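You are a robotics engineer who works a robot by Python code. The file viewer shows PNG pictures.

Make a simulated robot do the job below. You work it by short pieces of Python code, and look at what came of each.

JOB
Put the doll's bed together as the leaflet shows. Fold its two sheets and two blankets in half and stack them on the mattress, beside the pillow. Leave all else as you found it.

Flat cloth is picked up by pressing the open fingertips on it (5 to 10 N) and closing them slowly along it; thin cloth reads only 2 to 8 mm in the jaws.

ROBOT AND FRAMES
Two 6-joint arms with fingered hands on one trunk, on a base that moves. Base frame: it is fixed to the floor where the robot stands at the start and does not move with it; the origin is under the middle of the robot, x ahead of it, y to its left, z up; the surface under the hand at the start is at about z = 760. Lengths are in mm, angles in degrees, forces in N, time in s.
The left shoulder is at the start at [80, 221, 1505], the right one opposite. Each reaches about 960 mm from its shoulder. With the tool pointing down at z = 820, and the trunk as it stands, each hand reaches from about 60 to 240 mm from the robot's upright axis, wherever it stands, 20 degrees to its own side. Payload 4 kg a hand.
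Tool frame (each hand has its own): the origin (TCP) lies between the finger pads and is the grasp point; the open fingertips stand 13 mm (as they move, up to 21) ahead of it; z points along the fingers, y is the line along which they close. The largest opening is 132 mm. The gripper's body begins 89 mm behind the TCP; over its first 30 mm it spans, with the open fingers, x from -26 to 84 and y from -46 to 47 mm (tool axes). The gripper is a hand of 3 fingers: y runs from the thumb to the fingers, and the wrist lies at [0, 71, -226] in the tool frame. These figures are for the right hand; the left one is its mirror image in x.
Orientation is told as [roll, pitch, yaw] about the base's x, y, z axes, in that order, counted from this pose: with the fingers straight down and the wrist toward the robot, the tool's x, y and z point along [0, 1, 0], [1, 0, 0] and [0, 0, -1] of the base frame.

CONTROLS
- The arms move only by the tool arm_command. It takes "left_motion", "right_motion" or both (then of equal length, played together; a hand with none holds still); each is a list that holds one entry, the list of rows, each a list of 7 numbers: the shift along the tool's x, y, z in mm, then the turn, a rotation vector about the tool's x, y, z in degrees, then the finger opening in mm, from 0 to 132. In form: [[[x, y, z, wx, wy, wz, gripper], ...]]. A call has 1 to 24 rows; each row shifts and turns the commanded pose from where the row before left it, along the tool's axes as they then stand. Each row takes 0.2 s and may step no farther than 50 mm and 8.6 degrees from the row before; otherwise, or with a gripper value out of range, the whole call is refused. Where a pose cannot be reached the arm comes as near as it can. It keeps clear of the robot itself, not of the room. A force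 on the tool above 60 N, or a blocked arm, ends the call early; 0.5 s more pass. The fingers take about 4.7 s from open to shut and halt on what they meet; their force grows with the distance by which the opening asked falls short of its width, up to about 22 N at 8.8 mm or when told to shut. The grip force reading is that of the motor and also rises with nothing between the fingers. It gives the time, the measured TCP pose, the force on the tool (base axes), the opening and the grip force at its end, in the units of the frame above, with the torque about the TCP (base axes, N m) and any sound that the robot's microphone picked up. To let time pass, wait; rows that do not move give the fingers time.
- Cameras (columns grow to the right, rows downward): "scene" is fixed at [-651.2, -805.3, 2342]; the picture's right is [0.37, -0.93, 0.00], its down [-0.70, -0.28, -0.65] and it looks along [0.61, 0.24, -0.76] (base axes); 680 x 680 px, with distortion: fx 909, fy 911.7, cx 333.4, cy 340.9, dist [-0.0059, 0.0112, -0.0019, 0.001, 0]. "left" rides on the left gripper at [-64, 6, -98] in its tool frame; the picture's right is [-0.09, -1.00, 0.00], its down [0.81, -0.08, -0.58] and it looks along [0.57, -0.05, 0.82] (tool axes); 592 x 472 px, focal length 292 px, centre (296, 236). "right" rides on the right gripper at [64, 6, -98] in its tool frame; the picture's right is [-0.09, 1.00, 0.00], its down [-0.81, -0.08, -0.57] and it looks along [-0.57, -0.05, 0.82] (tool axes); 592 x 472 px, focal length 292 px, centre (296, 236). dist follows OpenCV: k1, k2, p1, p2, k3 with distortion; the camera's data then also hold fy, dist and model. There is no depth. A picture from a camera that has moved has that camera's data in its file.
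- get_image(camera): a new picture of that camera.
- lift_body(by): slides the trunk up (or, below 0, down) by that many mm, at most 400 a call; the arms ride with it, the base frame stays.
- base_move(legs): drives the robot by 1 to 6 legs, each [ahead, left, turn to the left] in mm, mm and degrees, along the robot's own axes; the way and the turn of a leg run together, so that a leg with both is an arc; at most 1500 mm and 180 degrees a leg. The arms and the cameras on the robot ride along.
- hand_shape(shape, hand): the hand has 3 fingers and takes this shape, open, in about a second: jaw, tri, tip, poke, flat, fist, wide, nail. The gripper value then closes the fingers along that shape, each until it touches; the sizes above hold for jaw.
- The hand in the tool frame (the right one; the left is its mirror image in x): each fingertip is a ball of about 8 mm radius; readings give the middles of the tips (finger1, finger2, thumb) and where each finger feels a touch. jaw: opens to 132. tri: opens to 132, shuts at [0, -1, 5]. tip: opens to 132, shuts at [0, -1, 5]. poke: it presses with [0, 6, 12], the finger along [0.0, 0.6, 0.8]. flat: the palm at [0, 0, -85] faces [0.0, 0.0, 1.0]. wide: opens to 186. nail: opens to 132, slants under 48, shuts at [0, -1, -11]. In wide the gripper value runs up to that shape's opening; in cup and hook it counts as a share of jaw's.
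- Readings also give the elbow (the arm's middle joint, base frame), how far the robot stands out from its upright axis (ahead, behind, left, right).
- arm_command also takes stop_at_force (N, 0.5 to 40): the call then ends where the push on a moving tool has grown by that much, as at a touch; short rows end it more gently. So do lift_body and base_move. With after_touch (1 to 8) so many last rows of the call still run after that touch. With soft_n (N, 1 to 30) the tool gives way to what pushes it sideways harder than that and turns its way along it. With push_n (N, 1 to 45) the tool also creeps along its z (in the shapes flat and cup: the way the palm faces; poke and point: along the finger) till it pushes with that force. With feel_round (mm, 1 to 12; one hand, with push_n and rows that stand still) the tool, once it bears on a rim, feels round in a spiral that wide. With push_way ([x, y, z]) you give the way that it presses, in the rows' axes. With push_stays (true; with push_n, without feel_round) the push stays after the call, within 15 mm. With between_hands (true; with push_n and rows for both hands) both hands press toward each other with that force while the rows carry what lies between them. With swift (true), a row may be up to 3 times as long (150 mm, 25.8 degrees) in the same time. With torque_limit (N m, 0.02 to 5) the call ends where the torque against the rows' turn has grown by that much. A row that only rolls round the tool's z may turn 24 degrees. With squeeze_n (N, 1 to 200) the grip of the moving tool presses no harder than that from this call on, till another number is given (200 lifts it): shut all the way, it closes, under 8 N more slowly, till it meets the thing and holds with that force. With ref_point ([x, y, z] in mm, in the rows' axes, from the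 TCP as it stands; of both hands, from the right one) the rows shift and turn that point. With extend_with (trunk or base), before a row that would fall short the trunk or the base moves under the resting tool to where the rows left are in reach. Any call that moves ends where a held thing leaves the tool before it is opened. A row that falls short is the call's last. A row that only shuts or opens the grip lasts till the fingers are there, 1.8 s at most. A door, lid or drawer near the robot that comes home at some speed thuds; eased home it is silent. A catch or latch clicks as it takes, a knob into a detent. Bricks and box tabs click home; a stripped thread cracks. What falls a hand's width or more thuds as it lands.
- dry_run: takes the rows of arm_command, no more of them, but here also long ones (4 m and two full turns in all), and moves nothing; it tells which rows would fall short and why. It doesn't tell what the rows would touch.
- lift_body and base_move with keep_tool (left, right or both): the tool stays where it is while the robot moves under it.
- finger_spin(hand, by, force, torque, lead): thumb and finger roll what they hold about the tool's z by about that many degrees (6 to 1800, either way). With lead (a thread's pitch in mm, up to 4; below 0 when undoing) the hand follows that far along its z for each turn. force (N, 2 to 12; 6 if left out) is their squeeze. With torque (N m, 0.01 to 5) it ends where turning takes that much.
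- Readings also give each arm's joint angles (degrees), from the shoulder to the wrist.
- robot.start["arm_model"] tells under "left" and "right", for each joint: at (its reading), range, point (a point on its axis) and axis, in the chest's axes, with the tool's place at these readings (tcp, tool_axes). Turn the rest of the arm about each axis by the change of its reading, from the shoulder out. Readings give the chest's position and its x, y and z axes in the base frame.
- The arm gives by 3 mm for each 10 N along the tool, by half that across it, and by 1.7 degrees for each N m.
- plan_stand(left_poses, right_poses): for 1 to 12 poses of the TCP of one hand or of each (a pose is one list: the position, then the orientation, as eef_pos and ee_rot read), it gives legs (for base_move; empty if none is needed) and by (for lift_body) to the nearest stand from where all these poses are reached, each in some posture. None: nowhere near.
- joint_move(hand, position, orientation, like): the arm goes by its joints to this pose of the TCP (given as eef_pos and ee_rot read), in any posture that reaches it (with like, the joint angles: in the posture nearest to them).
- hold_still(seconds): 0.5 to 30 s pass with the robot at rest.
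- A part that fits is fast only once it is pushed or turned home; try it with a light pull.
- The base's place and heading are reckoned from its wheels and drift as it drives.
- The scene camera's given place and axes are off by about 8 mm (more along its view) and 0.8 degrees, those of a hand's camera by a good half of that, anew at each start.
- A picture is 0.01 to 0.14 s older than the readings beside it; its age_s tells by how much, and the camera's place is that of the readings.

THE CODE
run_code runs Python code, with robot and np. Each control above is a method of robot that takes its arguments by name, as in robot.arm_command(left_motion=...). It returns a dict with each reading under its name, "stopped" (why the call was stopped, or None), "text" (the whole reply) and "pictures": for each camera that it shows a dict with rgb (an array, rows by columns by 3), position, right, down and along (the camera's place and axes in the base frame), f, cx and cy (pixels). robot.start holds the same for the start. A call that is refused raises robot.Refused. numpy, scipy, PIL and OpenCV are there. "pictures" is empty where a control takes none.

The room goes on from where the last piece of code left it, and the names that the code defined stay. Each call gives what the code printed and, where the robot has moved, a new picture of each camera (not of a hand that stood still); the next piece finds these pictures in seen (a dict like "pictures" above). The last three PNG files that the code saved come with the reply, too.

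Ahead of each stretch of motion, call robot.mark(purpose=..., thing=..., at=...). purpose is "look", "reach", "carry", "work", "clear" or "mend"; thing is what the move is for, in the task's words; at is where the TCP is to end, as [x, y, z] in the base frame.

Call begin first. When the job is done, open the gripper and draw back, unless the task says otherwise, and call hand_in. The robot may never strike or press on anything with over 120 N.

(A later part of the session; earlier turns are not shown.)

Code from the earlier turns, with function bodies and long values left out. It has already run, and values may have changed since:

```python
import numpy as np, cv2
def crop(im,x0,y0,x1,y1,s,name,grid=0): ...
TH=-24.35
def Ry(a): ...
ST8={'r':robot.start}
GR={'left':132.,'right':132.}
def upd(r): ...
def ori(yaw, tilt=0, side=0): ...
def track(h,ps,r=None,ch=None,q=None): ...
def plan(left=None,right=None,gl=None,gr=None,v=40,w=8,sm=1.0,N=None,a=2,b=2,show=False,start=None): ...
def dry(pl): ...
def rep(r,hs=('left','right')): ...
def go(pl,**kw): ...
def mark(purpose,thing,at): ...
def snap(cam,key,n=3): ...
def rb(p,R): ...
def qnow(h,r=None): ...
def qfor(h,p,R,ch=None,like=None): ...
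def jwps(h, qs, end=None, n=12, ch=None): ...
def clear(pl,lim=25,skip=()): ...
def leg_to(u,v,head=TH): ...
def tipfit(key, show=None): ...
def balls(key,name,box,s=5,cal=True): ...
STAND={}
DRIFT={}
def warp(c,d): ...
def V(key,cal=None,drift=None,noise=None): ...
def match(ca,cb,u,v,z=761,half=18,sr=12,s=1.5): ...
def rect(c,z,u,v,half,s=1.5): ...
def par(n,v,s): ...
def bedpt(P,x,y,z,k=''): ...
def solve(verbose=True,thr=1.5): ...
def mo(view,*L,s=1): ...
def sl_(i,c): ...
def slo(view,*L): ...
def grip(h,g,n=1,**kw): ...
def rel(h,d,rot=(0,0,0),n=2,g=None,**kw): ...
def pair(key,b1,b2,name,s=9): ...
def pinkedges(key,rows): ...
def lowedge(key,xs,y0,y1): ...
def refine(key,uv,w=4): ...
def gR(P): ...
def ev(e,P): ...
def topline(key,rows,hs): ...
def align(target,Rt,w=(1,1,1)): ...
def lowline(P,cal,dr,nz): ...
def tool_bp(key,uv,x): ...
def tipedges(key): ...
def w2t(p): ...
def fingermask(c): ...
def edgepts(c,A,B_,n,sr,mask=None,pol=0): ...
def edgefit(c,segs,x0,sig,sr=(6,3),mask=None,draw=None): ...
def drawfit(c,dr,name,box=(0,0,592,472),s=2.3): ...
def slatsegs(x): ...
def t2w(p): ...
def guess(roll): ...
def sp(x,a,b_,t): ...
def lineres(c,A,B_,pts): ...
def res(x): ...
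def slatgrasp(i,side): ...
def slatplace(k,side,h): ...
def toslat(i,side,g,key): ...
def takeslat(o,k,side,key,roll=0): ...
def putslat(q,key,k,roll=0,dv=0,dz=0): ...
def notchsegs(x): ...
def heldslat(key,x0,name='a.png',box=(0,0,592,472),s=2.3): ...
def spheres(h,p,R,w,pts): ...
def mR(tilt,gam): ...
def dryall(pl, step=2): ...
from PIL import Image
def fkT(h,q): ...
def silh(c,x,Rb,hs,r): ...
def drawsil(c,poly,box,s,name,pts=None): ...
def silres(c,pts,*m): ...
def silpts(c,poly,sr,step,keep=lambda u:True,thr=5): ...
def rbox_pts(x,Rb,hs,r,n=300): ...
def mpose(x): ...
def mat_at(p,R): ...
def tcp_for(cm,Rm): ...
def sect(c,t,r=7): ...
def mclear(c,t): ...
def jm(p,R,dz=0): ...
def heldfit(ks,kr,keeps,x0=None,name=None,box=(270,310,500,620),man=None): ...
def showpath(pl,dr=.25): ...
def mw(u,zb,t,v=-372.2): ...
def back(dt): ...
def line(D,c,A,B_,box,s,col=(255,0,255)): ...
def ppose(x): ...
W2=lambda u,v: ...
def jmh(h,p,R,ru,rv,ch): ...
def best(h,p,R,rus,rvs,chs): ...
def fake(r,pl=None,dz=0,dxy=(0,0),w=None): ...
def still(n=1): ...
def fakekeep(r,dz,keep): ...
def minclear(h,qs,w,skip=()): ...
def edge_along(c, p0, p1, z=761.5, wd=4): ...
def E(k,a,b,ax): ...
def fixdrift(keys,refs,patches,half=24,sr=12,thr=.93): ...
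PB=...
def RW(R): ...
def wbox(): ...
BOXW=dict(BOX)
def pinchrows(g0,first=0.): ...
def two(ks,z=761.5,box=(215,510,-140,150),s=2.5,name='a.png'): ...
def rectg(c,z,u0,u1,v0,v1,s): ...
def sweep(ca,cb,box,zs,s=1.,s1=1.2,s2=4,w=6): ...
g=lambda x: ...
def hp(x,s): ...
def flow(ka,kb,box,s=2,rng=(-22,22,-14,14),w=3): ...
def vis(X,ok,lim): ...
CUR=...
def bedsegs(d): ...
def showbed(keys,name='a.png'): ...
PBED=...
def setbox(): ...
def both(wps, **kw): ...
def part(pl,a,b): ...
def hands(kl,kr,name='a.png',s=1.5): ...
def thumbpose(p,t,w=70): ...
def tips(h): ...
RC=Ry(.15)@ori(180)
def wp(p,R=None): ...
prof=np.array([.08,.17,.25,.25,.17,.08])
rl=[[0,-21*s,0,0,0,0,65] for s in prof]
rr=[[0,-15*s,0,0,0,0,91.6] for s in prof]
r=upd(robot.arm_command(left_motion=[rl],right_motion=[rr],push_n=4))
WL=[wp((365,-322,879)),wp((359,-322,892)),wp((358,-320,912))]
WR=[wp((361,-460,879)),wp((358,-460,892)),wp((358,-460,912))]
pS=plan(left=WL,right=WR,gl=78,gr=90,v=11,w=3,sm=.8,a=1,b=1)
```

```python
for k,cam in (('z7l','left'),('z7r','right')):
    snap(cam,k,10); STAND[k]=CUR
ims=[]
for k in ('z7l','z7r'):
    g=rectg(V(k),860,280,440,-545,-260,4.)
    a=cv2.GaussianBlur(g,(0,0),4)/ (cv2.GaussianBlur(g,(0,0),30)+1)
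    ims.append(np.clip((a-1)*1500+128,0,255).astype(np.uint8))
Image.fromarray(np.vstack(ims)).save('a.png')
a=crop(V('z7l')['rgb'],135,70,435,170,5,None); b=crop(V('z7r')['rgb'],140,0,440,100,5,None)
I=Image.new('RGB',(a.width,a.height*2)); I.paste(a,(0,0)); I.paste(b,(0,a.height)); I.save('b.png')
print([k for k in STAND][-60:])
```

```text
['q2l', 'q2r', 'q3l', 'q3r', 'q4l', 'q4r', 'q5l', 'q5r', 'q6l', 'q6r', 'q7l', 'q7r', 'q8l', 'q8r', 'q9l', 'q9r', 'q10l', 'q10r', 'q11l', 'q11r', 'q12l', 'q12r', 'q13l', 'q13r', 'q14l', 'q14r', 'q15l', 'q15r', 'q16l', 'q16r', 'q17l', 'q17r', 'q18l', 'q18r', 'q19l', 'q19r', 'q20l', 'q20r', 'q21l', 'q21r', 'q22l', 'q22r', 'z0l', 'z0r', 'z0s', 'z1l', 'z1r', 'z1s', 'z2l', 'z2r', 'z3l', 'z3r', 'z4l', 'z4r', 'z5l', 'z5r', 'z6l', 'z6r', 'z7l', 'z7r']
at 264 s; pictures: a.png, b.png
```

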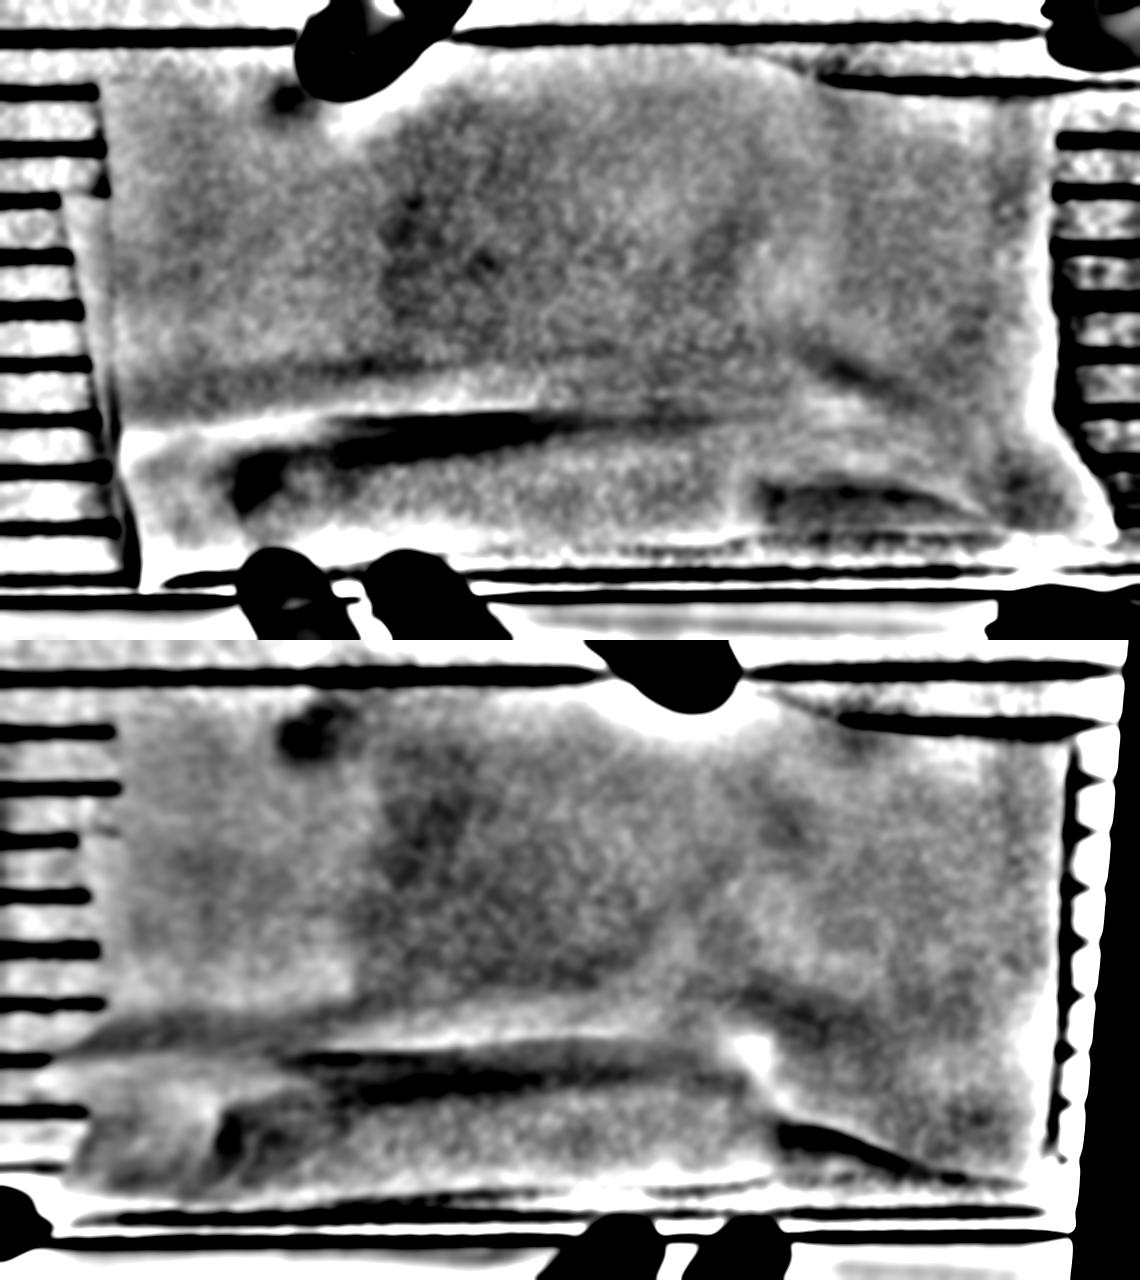

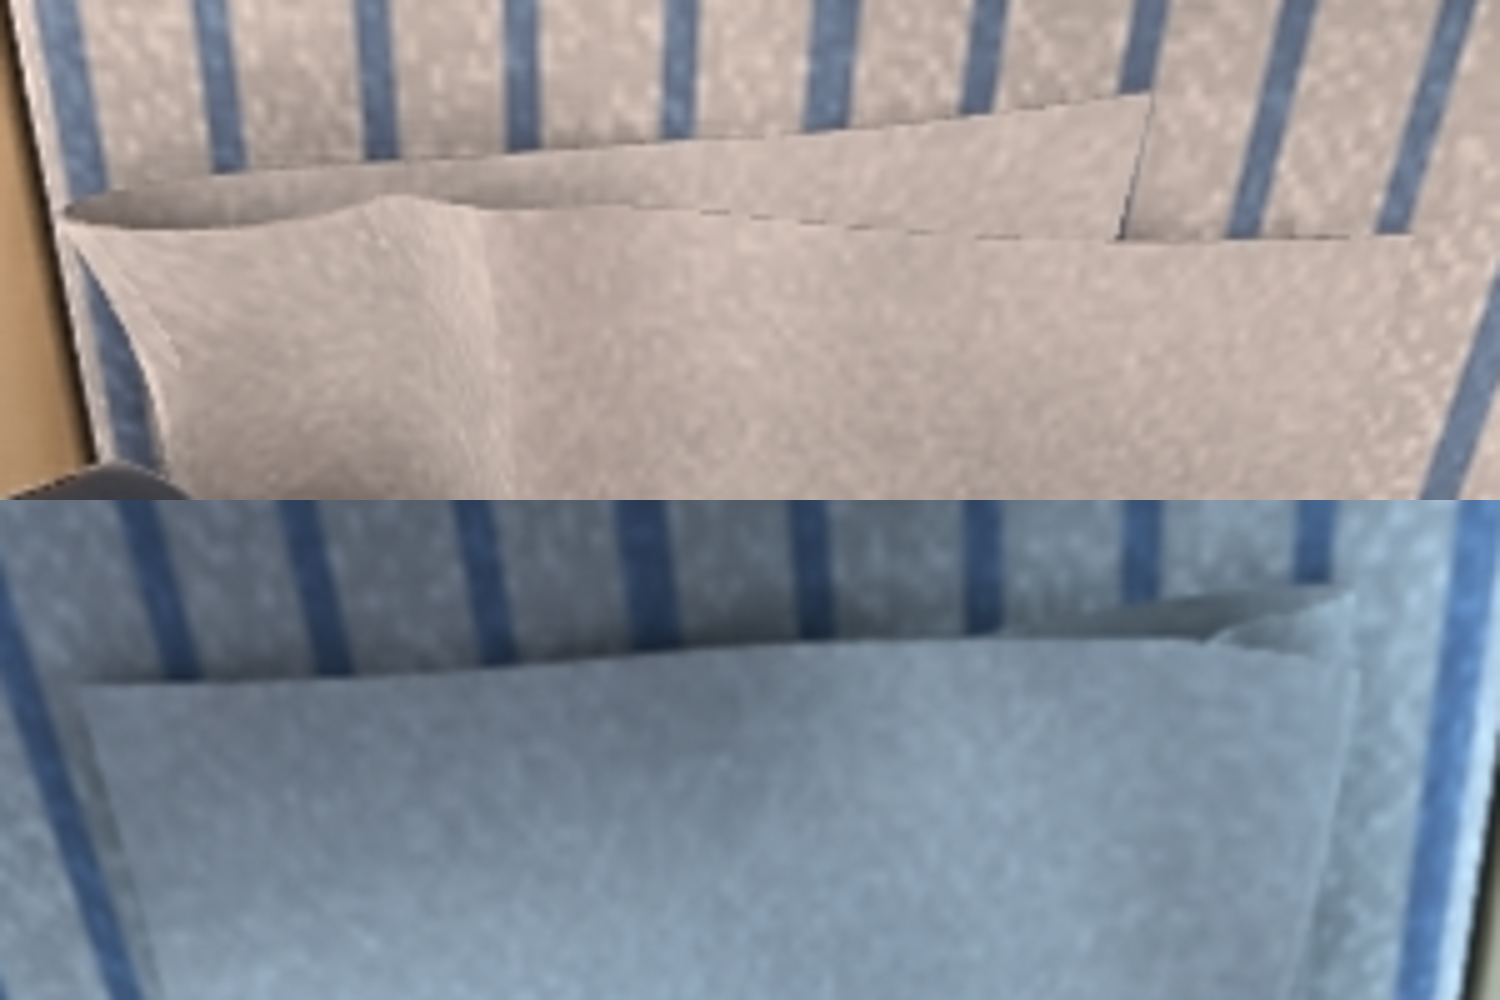

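```python
WL=[wp((400,-315,912)),wp((445,-311,903)),wp((461,-309,887)),wp((463,-309,873))]
pS=plan(left=WL,gl=79,v=20,w=3,sm=.8,a=1,b=2)
clear(pS)
if dryall(pS):
    mark('reach','white sheet',(463,-309,873)); go(pS)
    snap('left','z8l',3); STAND['z8l']=CUR
    two(['z8l','z7l'],z=859,box=(330,480,-400,-250),s=5,name='b.png'); print(tips('left'))
```

```text
left N 8 step 19.1 0.2 ikerr 0.2 margins [ 77.  57.  26. 145.  39.  14.] dq 3.0 qend [ -22.    2.  102.  -15.  -68. -158.]
left clearance {'mattress': (5, 'finger', 7)}
arm to arm (24, 'wrist', 'wrist', 0)
['every row is in reach']
left T [ 462.7 -307.   872.8] rpy [   0.    -0.1 -179.8] F [-0.3 -0.3  0.2] M [ 56. -51.  10.] w 79.3 gf 0.1 q [-22.1, 2.0, 0.0, 103.0, -14.9, -67.8, -157.3]
t 266.0 stopped: None chest z 1420.6 {"left joints allow a turn about the tool's z of": [10.0, -90.0]}
[[ 415.  -296.6  866.4]
 [ 416.2 -320.4  868.4]
 [ 511.5 -308.3  868.8]]
at 266 s; pictures: scene, left, b.png
```

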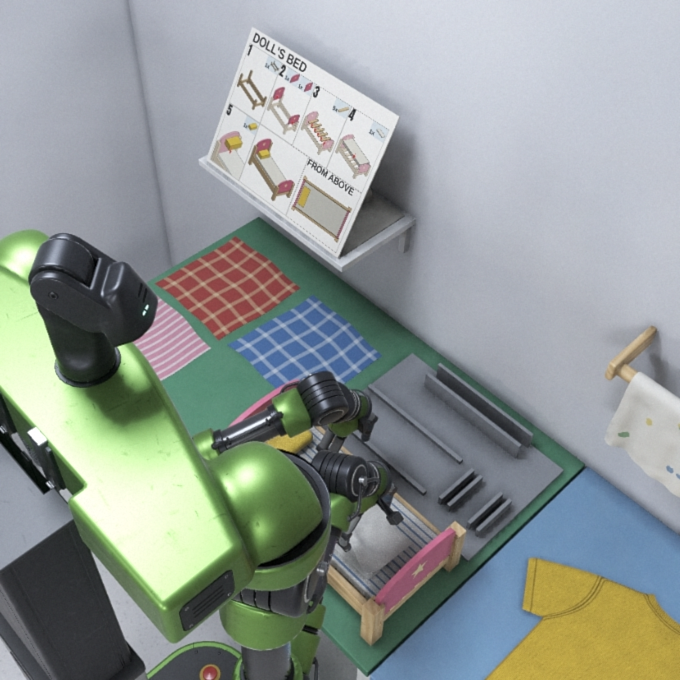

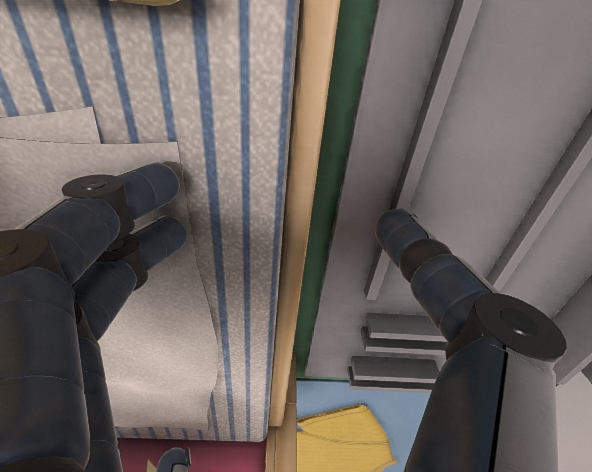

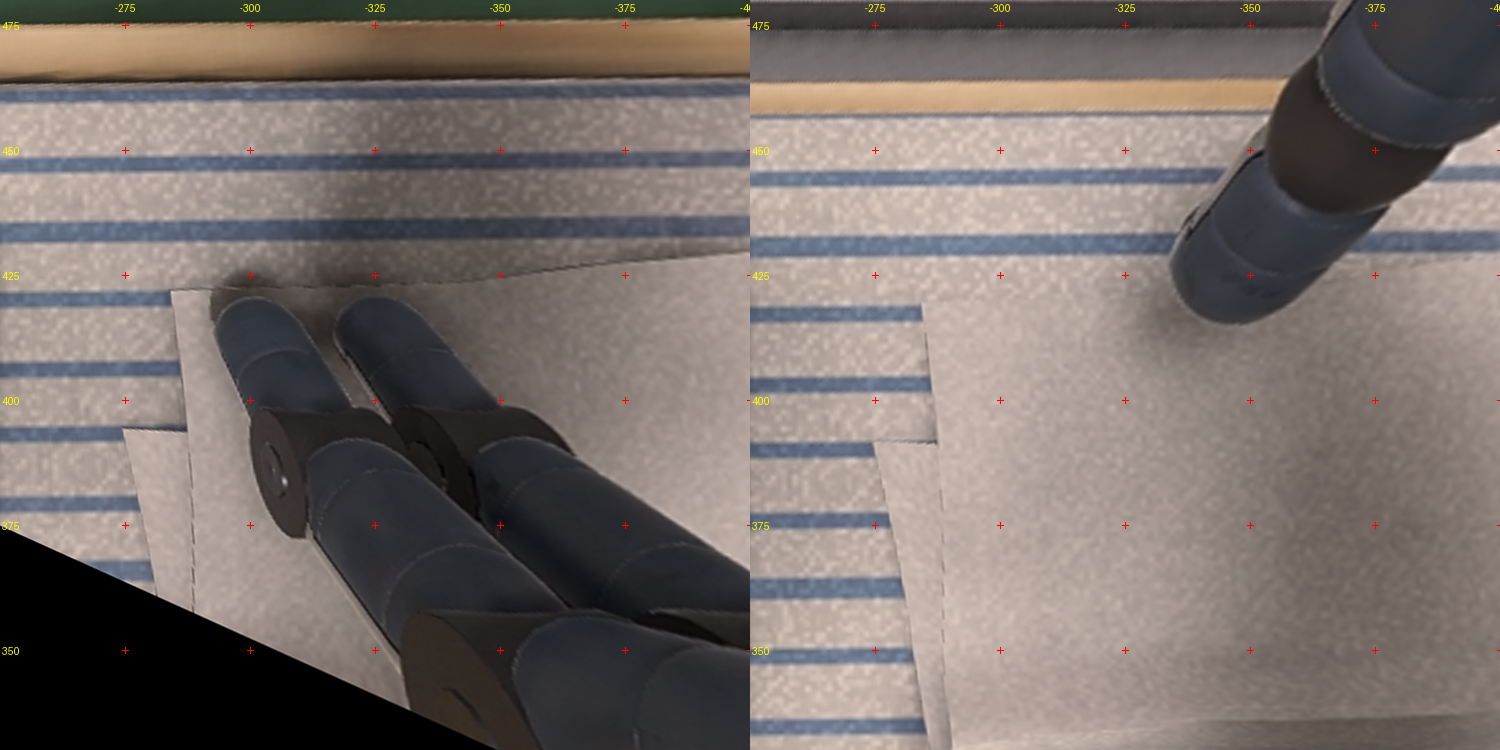

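```python
rl=[[0,0,1.5,0,0,0,79],[0,0,.5,0,0,0,79],[0,0,0,0,0,0,79]]+[[-3*s,17*s,0,0,0,0,79] for s in (.12,.25,.28,.23,.12)]
mark('work','white sheet',(446,-304,870))
r=upd(robot.arm_command(left_motion=[rl],push_n=3)); rep(r,['left'])
for k,cam in (('z9l','left'),('z9r','right')):
    snap(cam,k,3); STAND[k]=CUR
two(['z9l','z9r'],z=859,box=(270,450,-545,-250),s=3,name='b.png'); print(tips('left'))
```

```text
left T [ 446.1 -303.9  870.4] rpy [   0.    -0.2 -179.8] F [ 1.9 -0.1  3.2] M [-41. 212.  10.] w 78.3 gf 0.1 q [-22.5, -0.5, 0.0, 105.4, -15.2, -67.9, -156.8]
t 268.0 stopped: None chest z 1420.7 {"left joints allow a turn about the tool's z of": [10.0, -80.0]}
[[ 399.5 -294.2  865.6]
 [ 399.6 -317.2  866.1]
 [ 494.9 -305.2  866.3]]
at 268 s; pictures: scene, left, b.png
```

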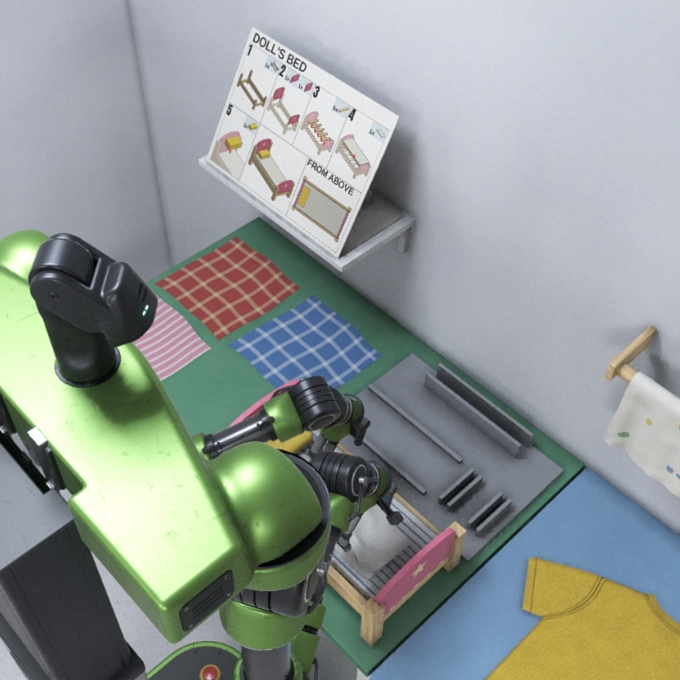

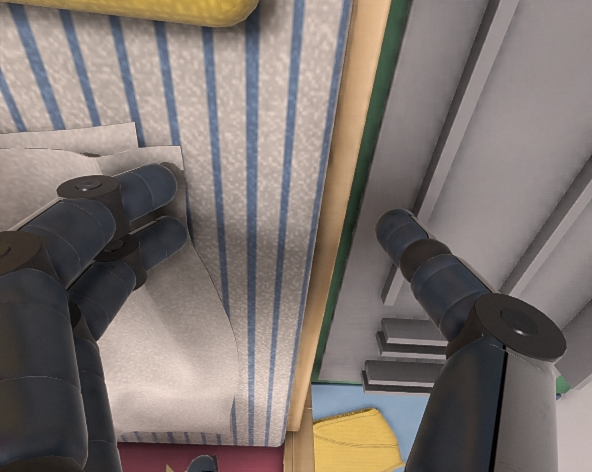

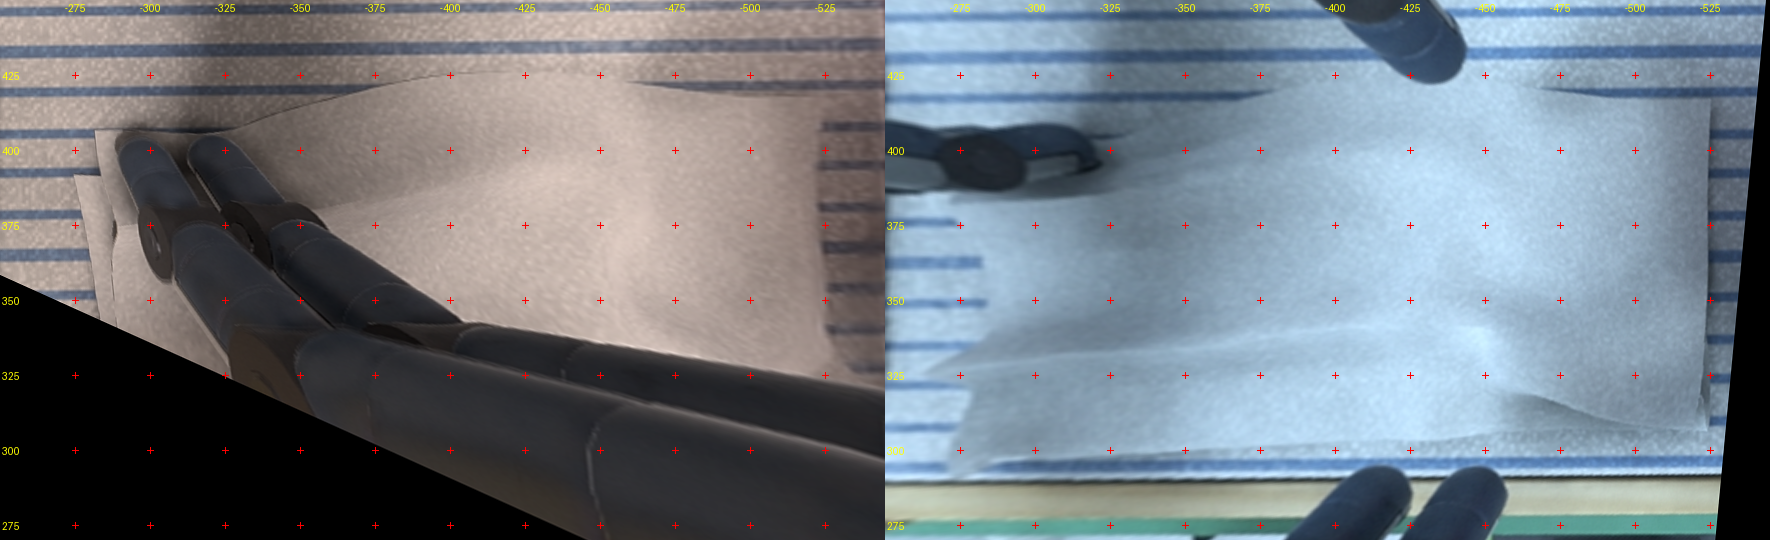

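```python
print(TH, ST8['r']['robot x, y, heading'], PB, PBED)
print({k:v for k,v in BOXW.items()})
for nm,u,vl,vr,z in [('pink',360,367,195,774),('pinkup',360,367,195,920),('pinkhi',360,367,195,1030),('red',635,368,196,774),('redup',590,368,196,915),('redcarry',535,300,128,1008),('redcarry2',535,368,196,1008)]:
    for rv in (200,):
        print(nm,rv,jmh('left',np.array([u,vl,z],float),RC,-55,rv,1420),jmh('right',np.array([u,vr,z],float),RC,-55,rv,1420))
```

```text
-24.35 [-201.8, -329.4, -23.8] [(545, -55, 761.5), (545, 0, 761.5), (545, 45, 761.5), (545, 95, 761.5), (595, -55, 761.5), (595, 0, 761.5), (595, 45, 761.5), (595, 95, 761.5), (645, -55, 761.5), (645, 0, 761.5), (645, 45, 761.5), (645, 95, 761.5), (695, -55, 761.5), (695, 0, 761.5), (695, 45, 761.5), (695, 95, 761.5), (505, -112, 761), (500, 135, 761), (240, 128, 761), (240, -112, 761)] [(477, -169, 929), (267, -169, 929), (425, -238, 880), (320, -238, 880), (478, -575, 884), (470, -200, 839), (545, -55, 761.5), (595, -55, 761.5), (645, -55, 761.5), (695, -55, 761.5), (645, 0, 761.5), (595, 45, 761.5), (552, -215, 772), (660, -215, 772), (660, -430, 772)]
{'table': ([220, -614, 700], [860, 430, 760]), 'wall': ([856, -1500, 0], [1000, 1500, 2500]), 'shelf': ([645, -94, 1068], [880, 390, 1095]), 'bracket': ([820, -92, 980], [880, -40, 1050]), 'leaf1': ([655, -80, 1080], [880, 390, 1200]), 'leaf2': ([700, -80, 1200], [880, 390, 1450]), 'postHN': ([253, -183.5, 760], [281, -155, 929]), 'postHF': ([463, -183, 760], [491, -155, 929]), 'postFN': ([254, -589, 760], [282, -561, 884]), 'postFF': ([464, -589, 760], [492, -561, 884]), 'railN': ([268, -561, 790], [280.5, -183, 839]), 'railF': ([464.5, -561, 790], [477, -183, 839]), 'mattress': ([285, -565, 826], [460, -180, 856]), 'hboard': ([274, -175.3, 818], [470,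 -163, 975]), 'fboard': ([274, -581.5, 818], [471, -569, 922]), 'rack': ([750, -520, 760], [812, -235, 810]), 'racks2': ([510, -566, 760], [710, -470, 812]), 'towel': ([780, -1200, 900], [860, -650, 1180]), 'towelbr': ([760, -655, 1115], [860, -615, 1205]), 'pillow': ([309, -246, 856], [436, -188, 888])}
pink 200 (7, [-11.0, -17.0, 105.0, -9.0, -49.0, -165.0]) (39, [-39.0, -6.0, 95.0, -28.0, -59.0, -133.0])
pinkup 200 (3, [-11.0, -15.0, 128.0, -7.0, -74.0, -169.0]) (28, [-39.0, -4.0, 117.0, -24.0, -82.0, -144.0])
pinkhi 200 (0, [-11.0, -6.0, 140.0, -7.0, -95.0, -172.0]) (16, [-39.0, 4.0, 129.0, -24.0, -99.0, -152.0])
red 200 (1, [-5.0, 29.0, 48.0, -6.0, -38.0, -171.0]) (20, [-22.0, 44.0, 22.0, -28.0, -31.0, -138.0])
redup 200 (-2, [-6.0, 19.0, 88.0, -4.0, -67.0, -174.0]) (17, [-24.0, 26.0, 77.0, -16.0, -67.0, -155.0])
redcarry 200 (5, [-15.0, 18.0, 106.0, -10.0, -85.0, -167.0]) (8, [-19.0, 19.0, 104.0, -12.0, -85.0, -164.0])
redcarry2 200 (-3, [-7.0, 16.0, 109.0, -4.0, -85.0, -175.0]) (15, [-26.0, 22.0, 99.0, -17.0, -85.0, -157.0])
at 268 s; pictures: none, as the robot has not moved
```

```python
RT2=Ry(2)@ori(180)
print(RT2@[0,-53,4.5],RT2@[0,53,5.5])
WL=[wp((446,-304,895)),wp((420,-297,955)),wp((352,-282,1020),RT2)]
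WR=[wp((357,-457,930)),wp((354,-456,975)),wp((346,-454,1020),RT2)]
pS=plan(left=WL,right=WR,gl=88,gr=88,v=36,w=3,sm=.9,a=2,b=2,show=True)
clear(pS); dryall(pS); print(leg_to(-55,198))
```

```text
[52.8 -0.  -6.3] [-53.2   0.   -3.6]
left N 8 step 30.8 0.6 ikerr 0.1 margins [ 83.  62.  10. 149.  18.  10.] dq 5.0 qend [ -24.   -4.  137.  -15.  -97. -162.]
   [ 445. -303.  878.] [ -22.   -0.  106.  -15.  -69. -157.] 0 elbow [  60. -178. 1046.] wrist [ 375. -304. 1104.]
   [ 439. -301.  900.] [ -22.   -0.  110.  -15.  -73. -158.] 0 elbow [  59. -177. 1046.] wrist [ 369. -301. 1126.]
   [ 429. -298.  928.] [ -22.   -1.  115.  -14.  -77. -160.] 0 elbow [  56. -176. 1046.] wrist [ 359. -298. 1154.]
   [ 414. -294.  954.] [ -23.   -1.  121.  -14.  -82. -160.] 0 elbow [  52. -175. 1045.] wrist [ 345. -294. 1180.]
   [ 395. -290.  977.] [ -23.   -2.  126.  -14.  -87. -161.] 0 elbow [  46. -172. 1045.] wrist [ 327. -290. 1204.]
   [ 373. -285.  999.] [ -24.   -3.  132.  -14.  -92. -162.] 0 elbow [  40. -170. 1044.] wrist [ 308. -285. 1226.]
   [ 357. -281. 1015.] [ -24.   -4.  135.  -15.  -96. -162.] 0 elbow [  36. -169. 1044.] wrist [ 294. -282. 1243.]
   [ 351. -280. 1020.] [ -24.   -4.  137.  -15.  -97. -162.] 0 elbow [  35. -168. 1044.] wrist [ 289. -280. 1248.]
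right N 8 step 18.4 0.6 ikerr 0.0 margins [ 76.  55.  12. 145.  17.  14.] dq 4.0 qend [ -31.   -3.  135.  -19.  -98. -158.]
   [ 358. -457.  915.] [ -29.  -11.  123.  -19.  -78. -152.] 0 elbow [   2. -621. 1045.] wrist [ 289. -457. 1141.]
   [ 357. -456.  929.] [ -30.  -10.  125.  -19.  -80. -153.] 0 elbow [   5. -619. 1045.] wrist [ 288. -456. 1155.]
   [ 356. -455.  947.] [ -30.   -9.  127.  -19.  -83. -153.] 0 elbow [  10. -617. 1045.] wrist [ 286. -455. 1173.]
   [ 354. -454.  965.] [ -30.   -8.  130.  -19.  -86. -154.] 0 elbow [  17. -613. 1044.] wrist [ 285. -455. 1191.]
   [ 352. -454.  984.] [ -30.   -7.  132.  -19.  -90. -155.] 0 elbow [  25. -608. 1044.] wrist [ 284. -454. 1210.]
   [ 349. -453. 1002.] [ -30.   -5.  134.  -19.  -94. -156.] 0 elbow [  35. -602. 1044.] wrist [ 283. -453. 1229.]
   [ 347. -452. 1015.] [ -31.   -3.  135.  -19.  -97. -157.] 0 elbow [  43. -597. 1044.] wrist [ 283. -453. 1243.]
   [ 346. -452. 1020.] [ -31.   -3.  135.  -19.  -98. -158.] 0 elbow [  46. -596. 1044.] wrist [ 283. -452. 1248.]
left clearance {'mattress': (9, 'finger', 0)}
right clearance {}
arm to arm (54, 'wrist', 'wrist', 5)
['every row is in reach']
[-4.2, 581.3, -0.55]
at 268 s; pictures: scene
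```

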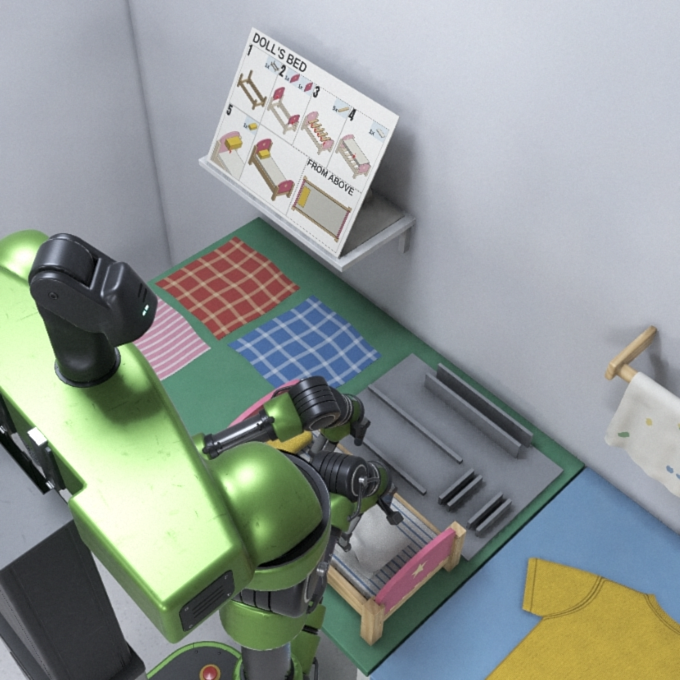

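```python
mark('clear','white sheet',(352,-282,1020)); go(pS)
for k,cam in (('z10l','left'),('z10r','right')):
    snap(cam,k,3); STAND[k]=CUR
two(['z10l','z10r'],z=859,box=(250,490,-600,-150),s=2,name='b.png')
leg=leg_to(-55,198,head=-23.8); print(leg)
mark('reach','pink sheet',(346,127,1020))
r=upd(robot.base_move(legs=[leg])); rep(r,['left','right'])
CUR=5; DRIFT[5]=DRIFT[4].copy()
for k,cam in (('k0l','left'),('k0r','right'),('k0s','scene')):
    snap(cam,k,3); STAND[k]=CUR
print(r['robot x, y, heading'])
```

```text
left T [ 350.7 -280.  1018.6] rpy [ -0.1  -1.9 179.8] F [ 0.7 -0.4 -0.5] M [ 80. 113.   0.] w 89.2 gf 0.1 q [-24.7, -4.8, 0.0, 137.3, -14.7, -96.7, -162.5]
right T [ 345.7 -452.  1019.7] rpy [  -0.2   -1.7 -179.9] F [-0.5 -0.2 -0.7] M [ 28. -86. -10.] w 88.9 gf 0.0 q [-30.9, -3.5, 0.0, 136.1, -18.9, -98.1, -157.2]
t 270.3 stopped: None chest z 1420.6 {"left joints allow a turn about the tool's z of": [10.0, -40.0], "right joints allow a turn about the tool's z of": [40.0, -10.0]}
[-1.4, 581.3, 0.0]
left T [ 348.8  305.9 1019.2] rpy [ -0.2  -2.1 179. ] F [ 0.1 -0.2 -0.2] M [31.  3.  0.] w 89.2 gf 0.1 q [-24.7, -4.7, 0.0, 137.3, -14.7, -96.9, -162.6]
right T [ 341.3  134.2 1019.4] rpy [ -0.2  -1.8 179.2] F [-0.3  0.2 -0.4] M [-38. -61. -10.] w 88.9 gf 0.0 q [-31.0, -3.5, 0.0, 136.1, -19.0, -98.1, -157.1]
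t 273.8 stopped: None chest z 1420.7 {}
[33.4, 210.8, -24.5]
at 274 s; pictures: scene, right, left, b.png
```

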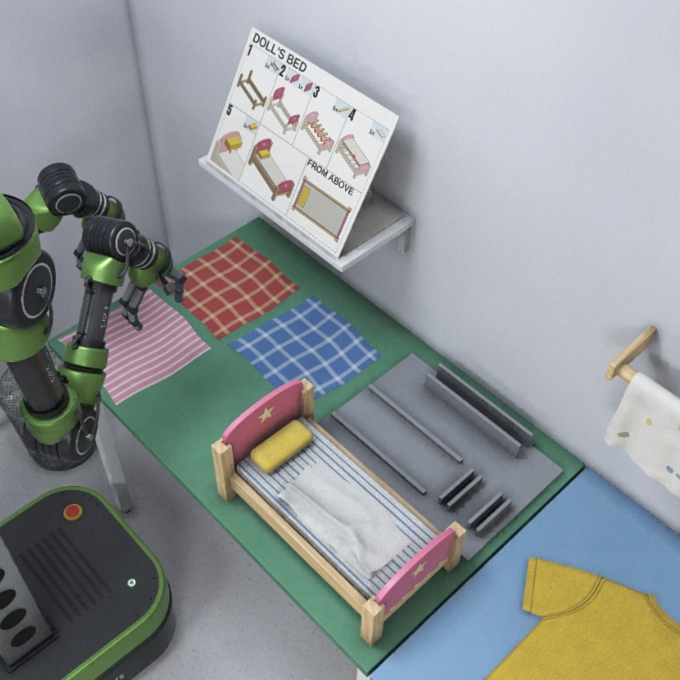

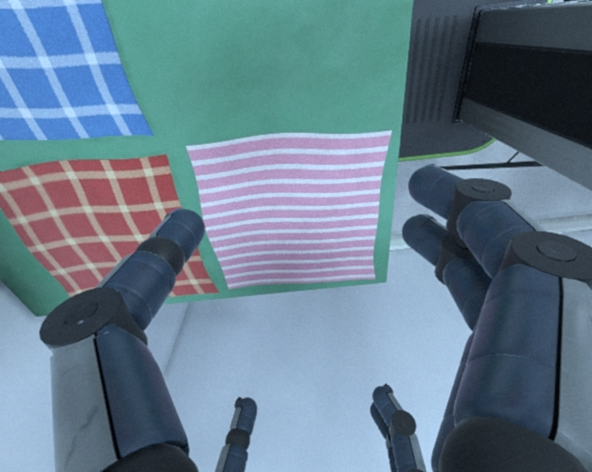

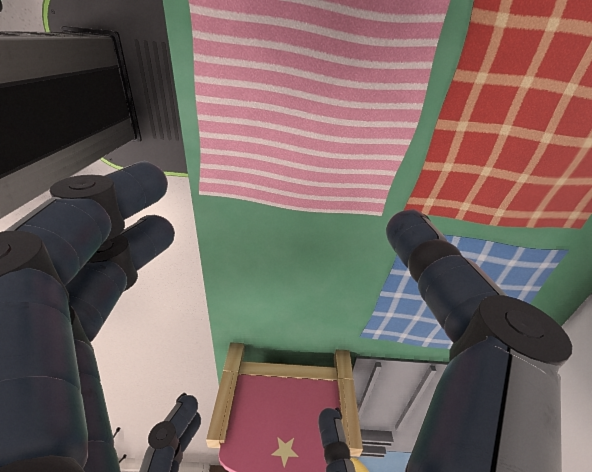

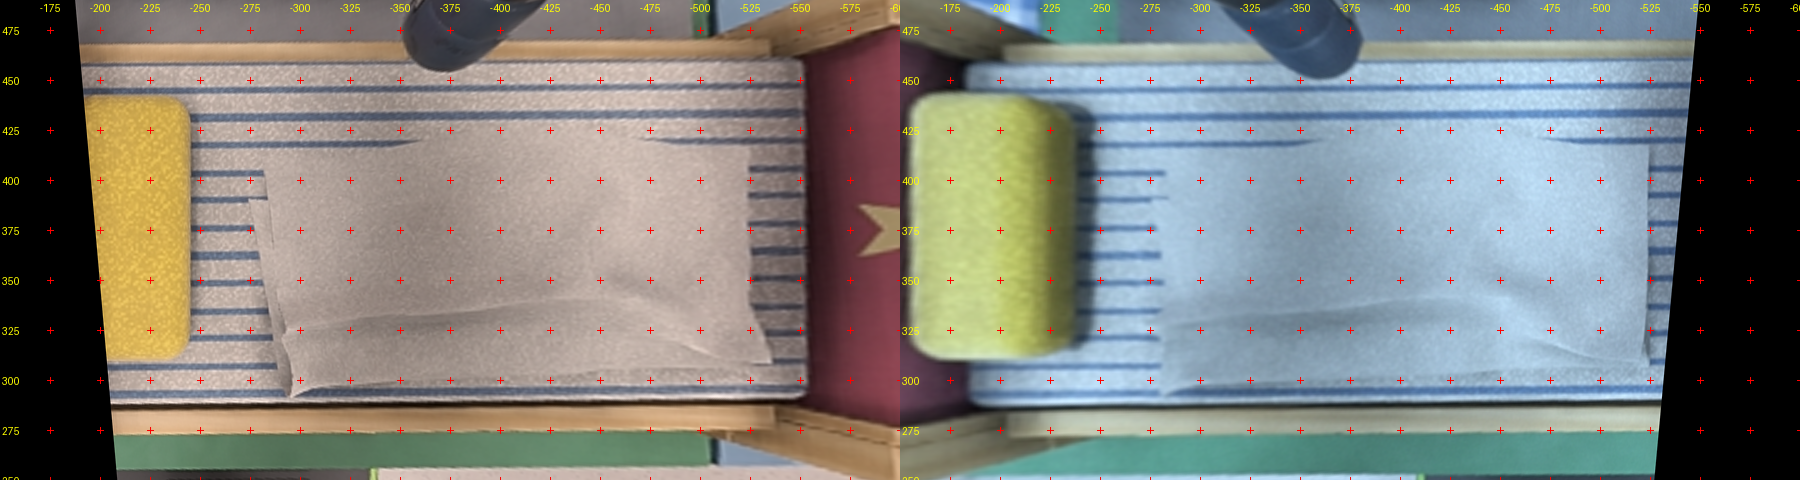

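```python
PC=[(u,v,761.5) for u in (545,595,645,695) for v in (-55,0,45,95,200,250,300,350)]+[(480,160,761),(235,160,761)]
fixdrift(['k0l','k0r'],['S1','S0','sq1'],PC); setbox()
two(['k0l','k0r'],z=761.5,box=(210,520,130,440),s=2.6,name='b.png')
for k in ('k0l','k0r'):
    print(k,[(v,E(k,(222,v),(255,v),0),E(k,(465,v),(498,v),0)) for v in (170,195,240,281,320,367,395)])
    print('  sides',[(u,E(k,(u,140),(u,166),1),E(k,(u,402),(u,424),1)) for u in (260,335,360,390,460)])
```

```text
Traceback (most recent call last):
  File "code172", line 2, in <module>
    fixdrift(['k0l','k0r'],['S1','S0','sq1'],PC); setbox()
    ~~~~~~~~^^^^^^^^^^^^^^^^^^^^^^^^^^^^^^^^^^^^
  File "code122", line 10, in fixdrift
    so=least_squares(f,np.zeros(3),loss='soft_l1'); DRIFT[CUR]=DRIFT[CUR]+so.x
  File "code122", line 9, in <lambda>
    f=lambda d:np.r_[(((Bq-C0)@Rz(d[2]).T+C0+[d[0],d[1],0])-A)[:,:2].ravel(),d[2]/.5]
                        ~~^~~
ValueError: operands could not be broadcast together with shapes (0,) (3,)
at 274 s; pictures: none, as the robot has not moved
```

```python
print(DRIFT)
two(['k0l','k0r','S1'],z=761.5,box=(210,780,-130,440),s=1.1,name='b.png')
for k in ('k0l','k0r'):
    print(k,[(u,v,match(V('S1'),V(k),u,v,z=761.5,half=24,sr=22)) for u,v in ((545,45),(595,95),(545,200),(595,250))])
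```

```text
{0: array([-1.2, -2.9,  0.1]), 1: array([0., 0., 0.]), 2: array([0.5, 0.4, 0. ]), 3: array([ 1.2, -4.9, -0.3]), 4: array([ 0.6, -2. , -0.2]), 5: array([ 0.6, -2. , -0.2])}
k0l [(545, 45, (np.float32(0.31571937), array([540.4,  55.1, 761.5]))), (595, 95, (np.float32(0.3794424), array([616.3, 106.1, 761.5]))), (545, 200, (np.float32(0.97827834), array([543.3, 212.7, 761.5]))), (595, 250, (np.float32(0.5330464), array([592.5, 263.3, 761.5])))]
k0r [(545, 45, None), (595, 95, (np.float32(0.98437685), array([593.2, 108.8, 761.5]))), (545, 200, (np.float32(0.9796376), array([543.6, 213.4, 761.5]))), (595, 250, (np.float32(0.52021676), array([592.8, 263.4, 761.5])))]
at 274 s; pictures: b.png
```

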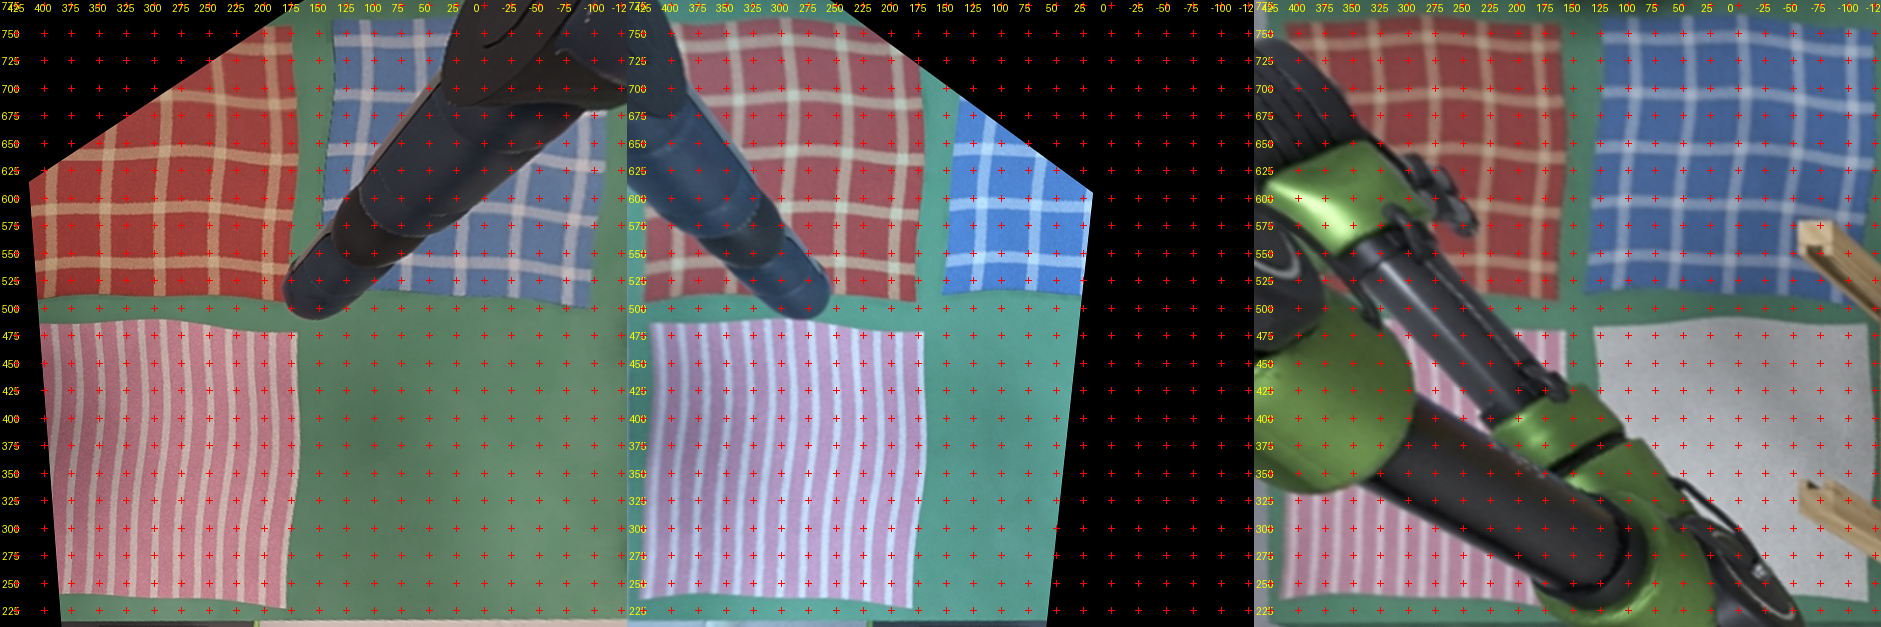

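```python
DRIFT[5]=DRIFT[5]+[1.7,-13.3,0]
fixdrift(['k0l','k0r'],['S1','S0','sq1'],PC); setbox()
for k in ('k0l','k0r'):
    print(k,[(v,E(k,(222,v),(255,v),0),E(k,(465,v),(498,v),0)) for v in (170,195,240,281,320,367,395)])
    print('  sides',[(u,E(k,(u,140),(u,166),1),E(k,(u,402),(u,424),1)) for u in (260,335,360,390,460)])
WL=[wp((346,325,950),RT2),wp((342,362,850),RT2),wp((342,367,790),RT2)]
WR=[wp((338,153,950),RT2),wp((334,190,850),RT2),wp((334,195,790),RT2)]
pS=plan(left=WL,right=WR,gl=88,gr=88,v=40,w=3,sm=.9,a=2,b=2,show=True)
clear(pS); dryall(pS)
```

```text
n 23 drift [2.55, -15.28, -0.16] resid [0.4, 0.6, 0.5, 0.3, 1.0, 0.3, 0.2, 0.6, 0.5, 0.4, 0.6, 0.4, 0.4, 0.8, 0.7, 0.1, 0.1, 0.1, 0.3, 0.4, 0.3, 0.9, 2.9]
k0l [(170, 229.0, 479.8), (195, 232.8, 480.2), (240, 237.8, 486.8), (281, 238.2, 491.8), (320, 240.5, 490.0), (367, 242.0, 487.2), (395, 222.0, 492.5)]
  sides [(260, 165.2, 402.0), (335, 157.5, 402.0), (360, 154.8, 402.0), (390, 154.2, 402.0), (460, 156.8, 402.0)]
k0r [(170, 229.0, 480.0), (195, 232.5, 480.8), (240, 238.0, 486.8), (281, 238.2, 492.5), (320, 240.5, 490.5), (367, 242.2, 488.0), (395, 239.5, 488.2)]
  sides [(260, 165.2, 412.2), (335, 157.8, 409.8), (360, 155.0, 408.2), (390, 154.2, 404.5), (460, 157.0, 403.8)]
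left N 9 step 34.9 0.4 ikerr 0.2 margins [ 83.  47.  11. 150.  20.   5.] dq 7.0 qend [ -10.  -19.  110.   -8.  -53. -167.]
   [ 348.  310. 1011.] [ -24.   -5.  136.  -14.  -95. -163.] 0 elbow [  27.  426. 1044.] wrist [ 285.  310. 1239.]
   [346. 321. 988.] [ -22.   -9.  135.  -13.  -90. -163.] 0 elbow [   7.  434. 1045.] wrist [ 283.  321. 1216.]
   [343. 336. 956.] [ -19.  -13.  132.  -12.  -84. -163.] 0 elbow [ -17.  442. 1047.] wrist [ 280.  336. 1184.]
   [341. 349. 924.] [ -17.  -15.  129.  -11.  -77. -164.] 0 elbow [ -36.  446. 1050.] wrist [ 278.  349. 1152.]
   [339. 361. 892.] [ -14.  -18.  125.  -10.  -71. -165.] 0 elbow [ -50.  447. 1052.] wrist [ 277.  361. 1120.]
   [338. 371. 858.] [ -12.  -19.  121.   -9.  -65. -166.] 0 elbow [ -59.  446. 1054.] wrist [ 276.  371. 1086.]
   [338. 378. 824.] [ -11.  -19.  115.   -8.  -59. -167.] 0 elbow [ -63.  444. 1055.] wrist [ 275.  378. 1052.]
   [338. 381. 799.] [ -10.  -19.  111.   -8.  -54. -167.] 0 elbow [ -62.  443. 1055.] wrist [ 275.  381. 1027.]
   [338. 382. 790.] [ -10.  -19.  110.   -8.  -53. -167.] 0 elbow [ -62.  443. 1055.] wrist [ 275.  382. 1018.]
right N 9 step 34.9 0.3 ikerr 0.2 margins [ 64.  58.  12. 137.  18.  16.] dq 6.0 qend [ -43.   -7.   99.  -27.  -65. -132.]
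   [ 341.  138. 1012.] [ -31.   -4.  135.  -19.  -97. -156.] 0 elbow [  34.   -8. 1044.] wrist [ 277.  138. 1239.]
   [338. 149. 988.] [ -33.   -5.  132.  -20.  -93. -154.] 0 elbow [  25.  -13. 1044.] wrist [ 275.  149. 1216.]
   [335. 164. 956.] [ -36.   -7.  127.  -21.  -88. -150.] 0 elbow [  17.  -19. 1044.] wrist [ 273.  164. 1184.]
   [333. 177. 924.] [ -38.   -8.  122.  -22.  -83. -146.] 0 elbow [  12.  -23. 1044.] wrist [ 271.  177. 1152.]
   [332. 189. 892.] [ -40.   -8.  117.  -23.  -79. -142.] 0 elbow [  10.  -25. 1044.] wrist [ 269.  189. 1120.]
   [331. 199. 858.] [ -41.   -8.  112.  -25.  -74. -139.] 0 elbow [  11.  -25. 1044.] wrist [ 268.  199. 1086.]
   [330. 206. 825.] [ -42.   -8.  106.  -26.  -70. -135.] 0 elbow [  12.  -25. 1044.] wrist [ 268.  206. 1052.]
   [330. 209. 799.] [ -43.   -8.  101.  -27.  -66. -133.] 0 elbow [  14.  -23. 1044.] wrist [ 267.  209. 1027.]
   [330. 210. 790.] [ -43.   -7.   99.  -27.  -65. -132.] 0 elbow [  15.  -22. 1044.] wrist [ 267.  210. 1018.]
left clearance {'table': (16, 'finger', 8)}
right clearance {'table': (16, 'finger', 8)}
arm to arm (56, 'wrist', 'wrist', 0)
['every row is in reach']
at 274 s; pictures: scene
```

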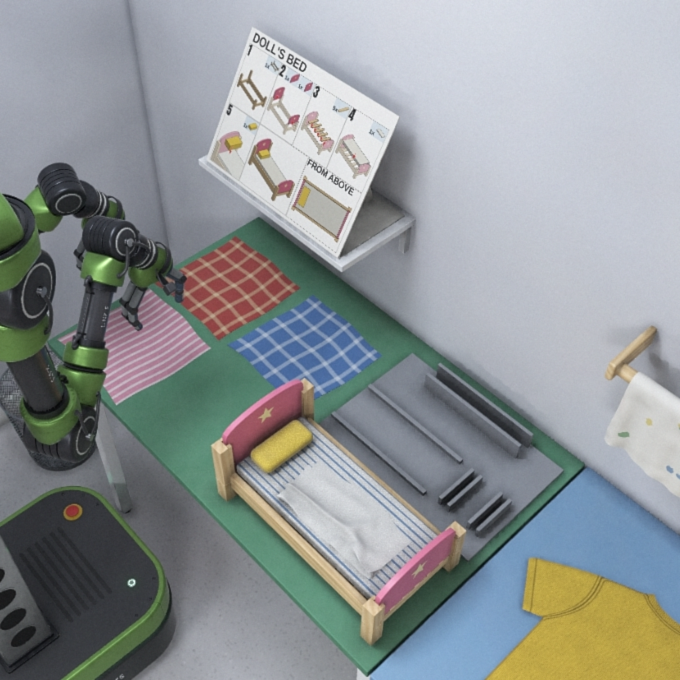

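```python
WL=[wp((346,325,950),RT2),wp((342.7,362,850),RT2),wp((342.7,367,779.5),RT2)]
WR=[wp((338,153,950),RT2),wp((334.5,190,850),RT2),wp((334.5,195,779.5),RT2)]
pS=plan(left=WL,right=WR,gl=88,gr=88,v=40,w=3,sm=.9,a=2,b=3)
mark('reach','pink sheet',(334.5,195,776)); go(pS)
print(tips('left'),tips('right'))
rows=[[0,0,1.5,0,0,0,88],[0,0,.5,0,0,0,88]]+[[0,0,0,0,0,0,88]]*3
r=upd(robot.arm_command(left_motion=[rows],right_motion=[rows],push_n=5)); rep(r,['left','right'])
print(tips('left'),tips('right'),r.get('left_touch'),r.get('right_touch'))
for k,cam in (('k1l','left'),('k1r','right')):
    snap(cam,k,3); STAND[k]=CUR
hands('k1l','k1r')
```

```text
left N 9 step 39.1 0.4 ikerr 0.2 margins [ 83.  47.  11. 150.  20.   5.] dq 7.0 qend [ -10.  -19.  108.   -8.  -51. -167.]
right N 9 step 39.2 0.3 ikerr 0.2 margins [ 64.  58.  13. 136.  18.  16.] dq 6.0 qend [ -43.   -7.   97.  -28.  -63. -131.]
left T [338.  382.4 779.5] rpy [   0.    -1.9 -179.6] F [ 0.6 -0.2 -0.1] M [ 23. 120.  20.] w 89.2 gf 0.1 q [-10.4, -19.5, 0.0, 108.0, -8.8, -51.2, -165.8]
right T [331.2 210.  779.3] rpy [   0.   -2. -180.] F [-0.6  0.1 -0.2] M [  -8. -103.  -10.] w 88.9 gf 0.1 q [-42.9, -7.6, 0.0, 97.9, -27.8, -63.2, -130.8]
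t 276.9 stopped: None chest z 1420.5 {"left joints allow a turn about the tool's z of": [0.0, -110.0], "right joints allow a turn about the tool's z of": [80.0, -30.0]}
[[290.5 378.8 776.8]
 [290.  355.2 775.8]
 [395.4 367.2 773.7]] [[282.9 182.9 776.5]
 [282.9 207.7 775.5]
 [388.1 194.3 772.7]]
left T [338.2 382.1 774.7] rpy [   0.    -1.2 -179.6] F [-0.8  1.8  5.8] M [  62. -257.  120.] w 88.4 gf 0.1 q [-10.5, -19.6, 0.0, 107.1, -9.3, -49.6, -165.1]
right T [331.  210.6 774.8] rpy [   0.    -1.5 -180. ] F [-1.4 -1.   3.9] M [ -27. -353.  -50.] w 86.1 gf 0.1 q [-43.1, -7.6, 0.0, 97.0, -28.6, -62.2, -129.8]
t 278.1 stopped: None chest z 1420.7 {'left_mean force': [0.0, 0.77, 5.31], 'right_mean force': [-1.6, -0.2, 3.65], "left joints allow a turn about the tool's z of": [0.0, -110.0], "right joints allow a turn about the tool's z of": [90.0, -30.0]}
[[290.7 378.5 771.4]
 [290.3 354.9 770.4]
 [395.6 367.1 769.6]] [[282.7 183.5 771.6]
 [282.7 208.3 770.6]
 [387.5 195.2 769.5]] None None
at 278 s; pictures: scene, right, left, a.png
```

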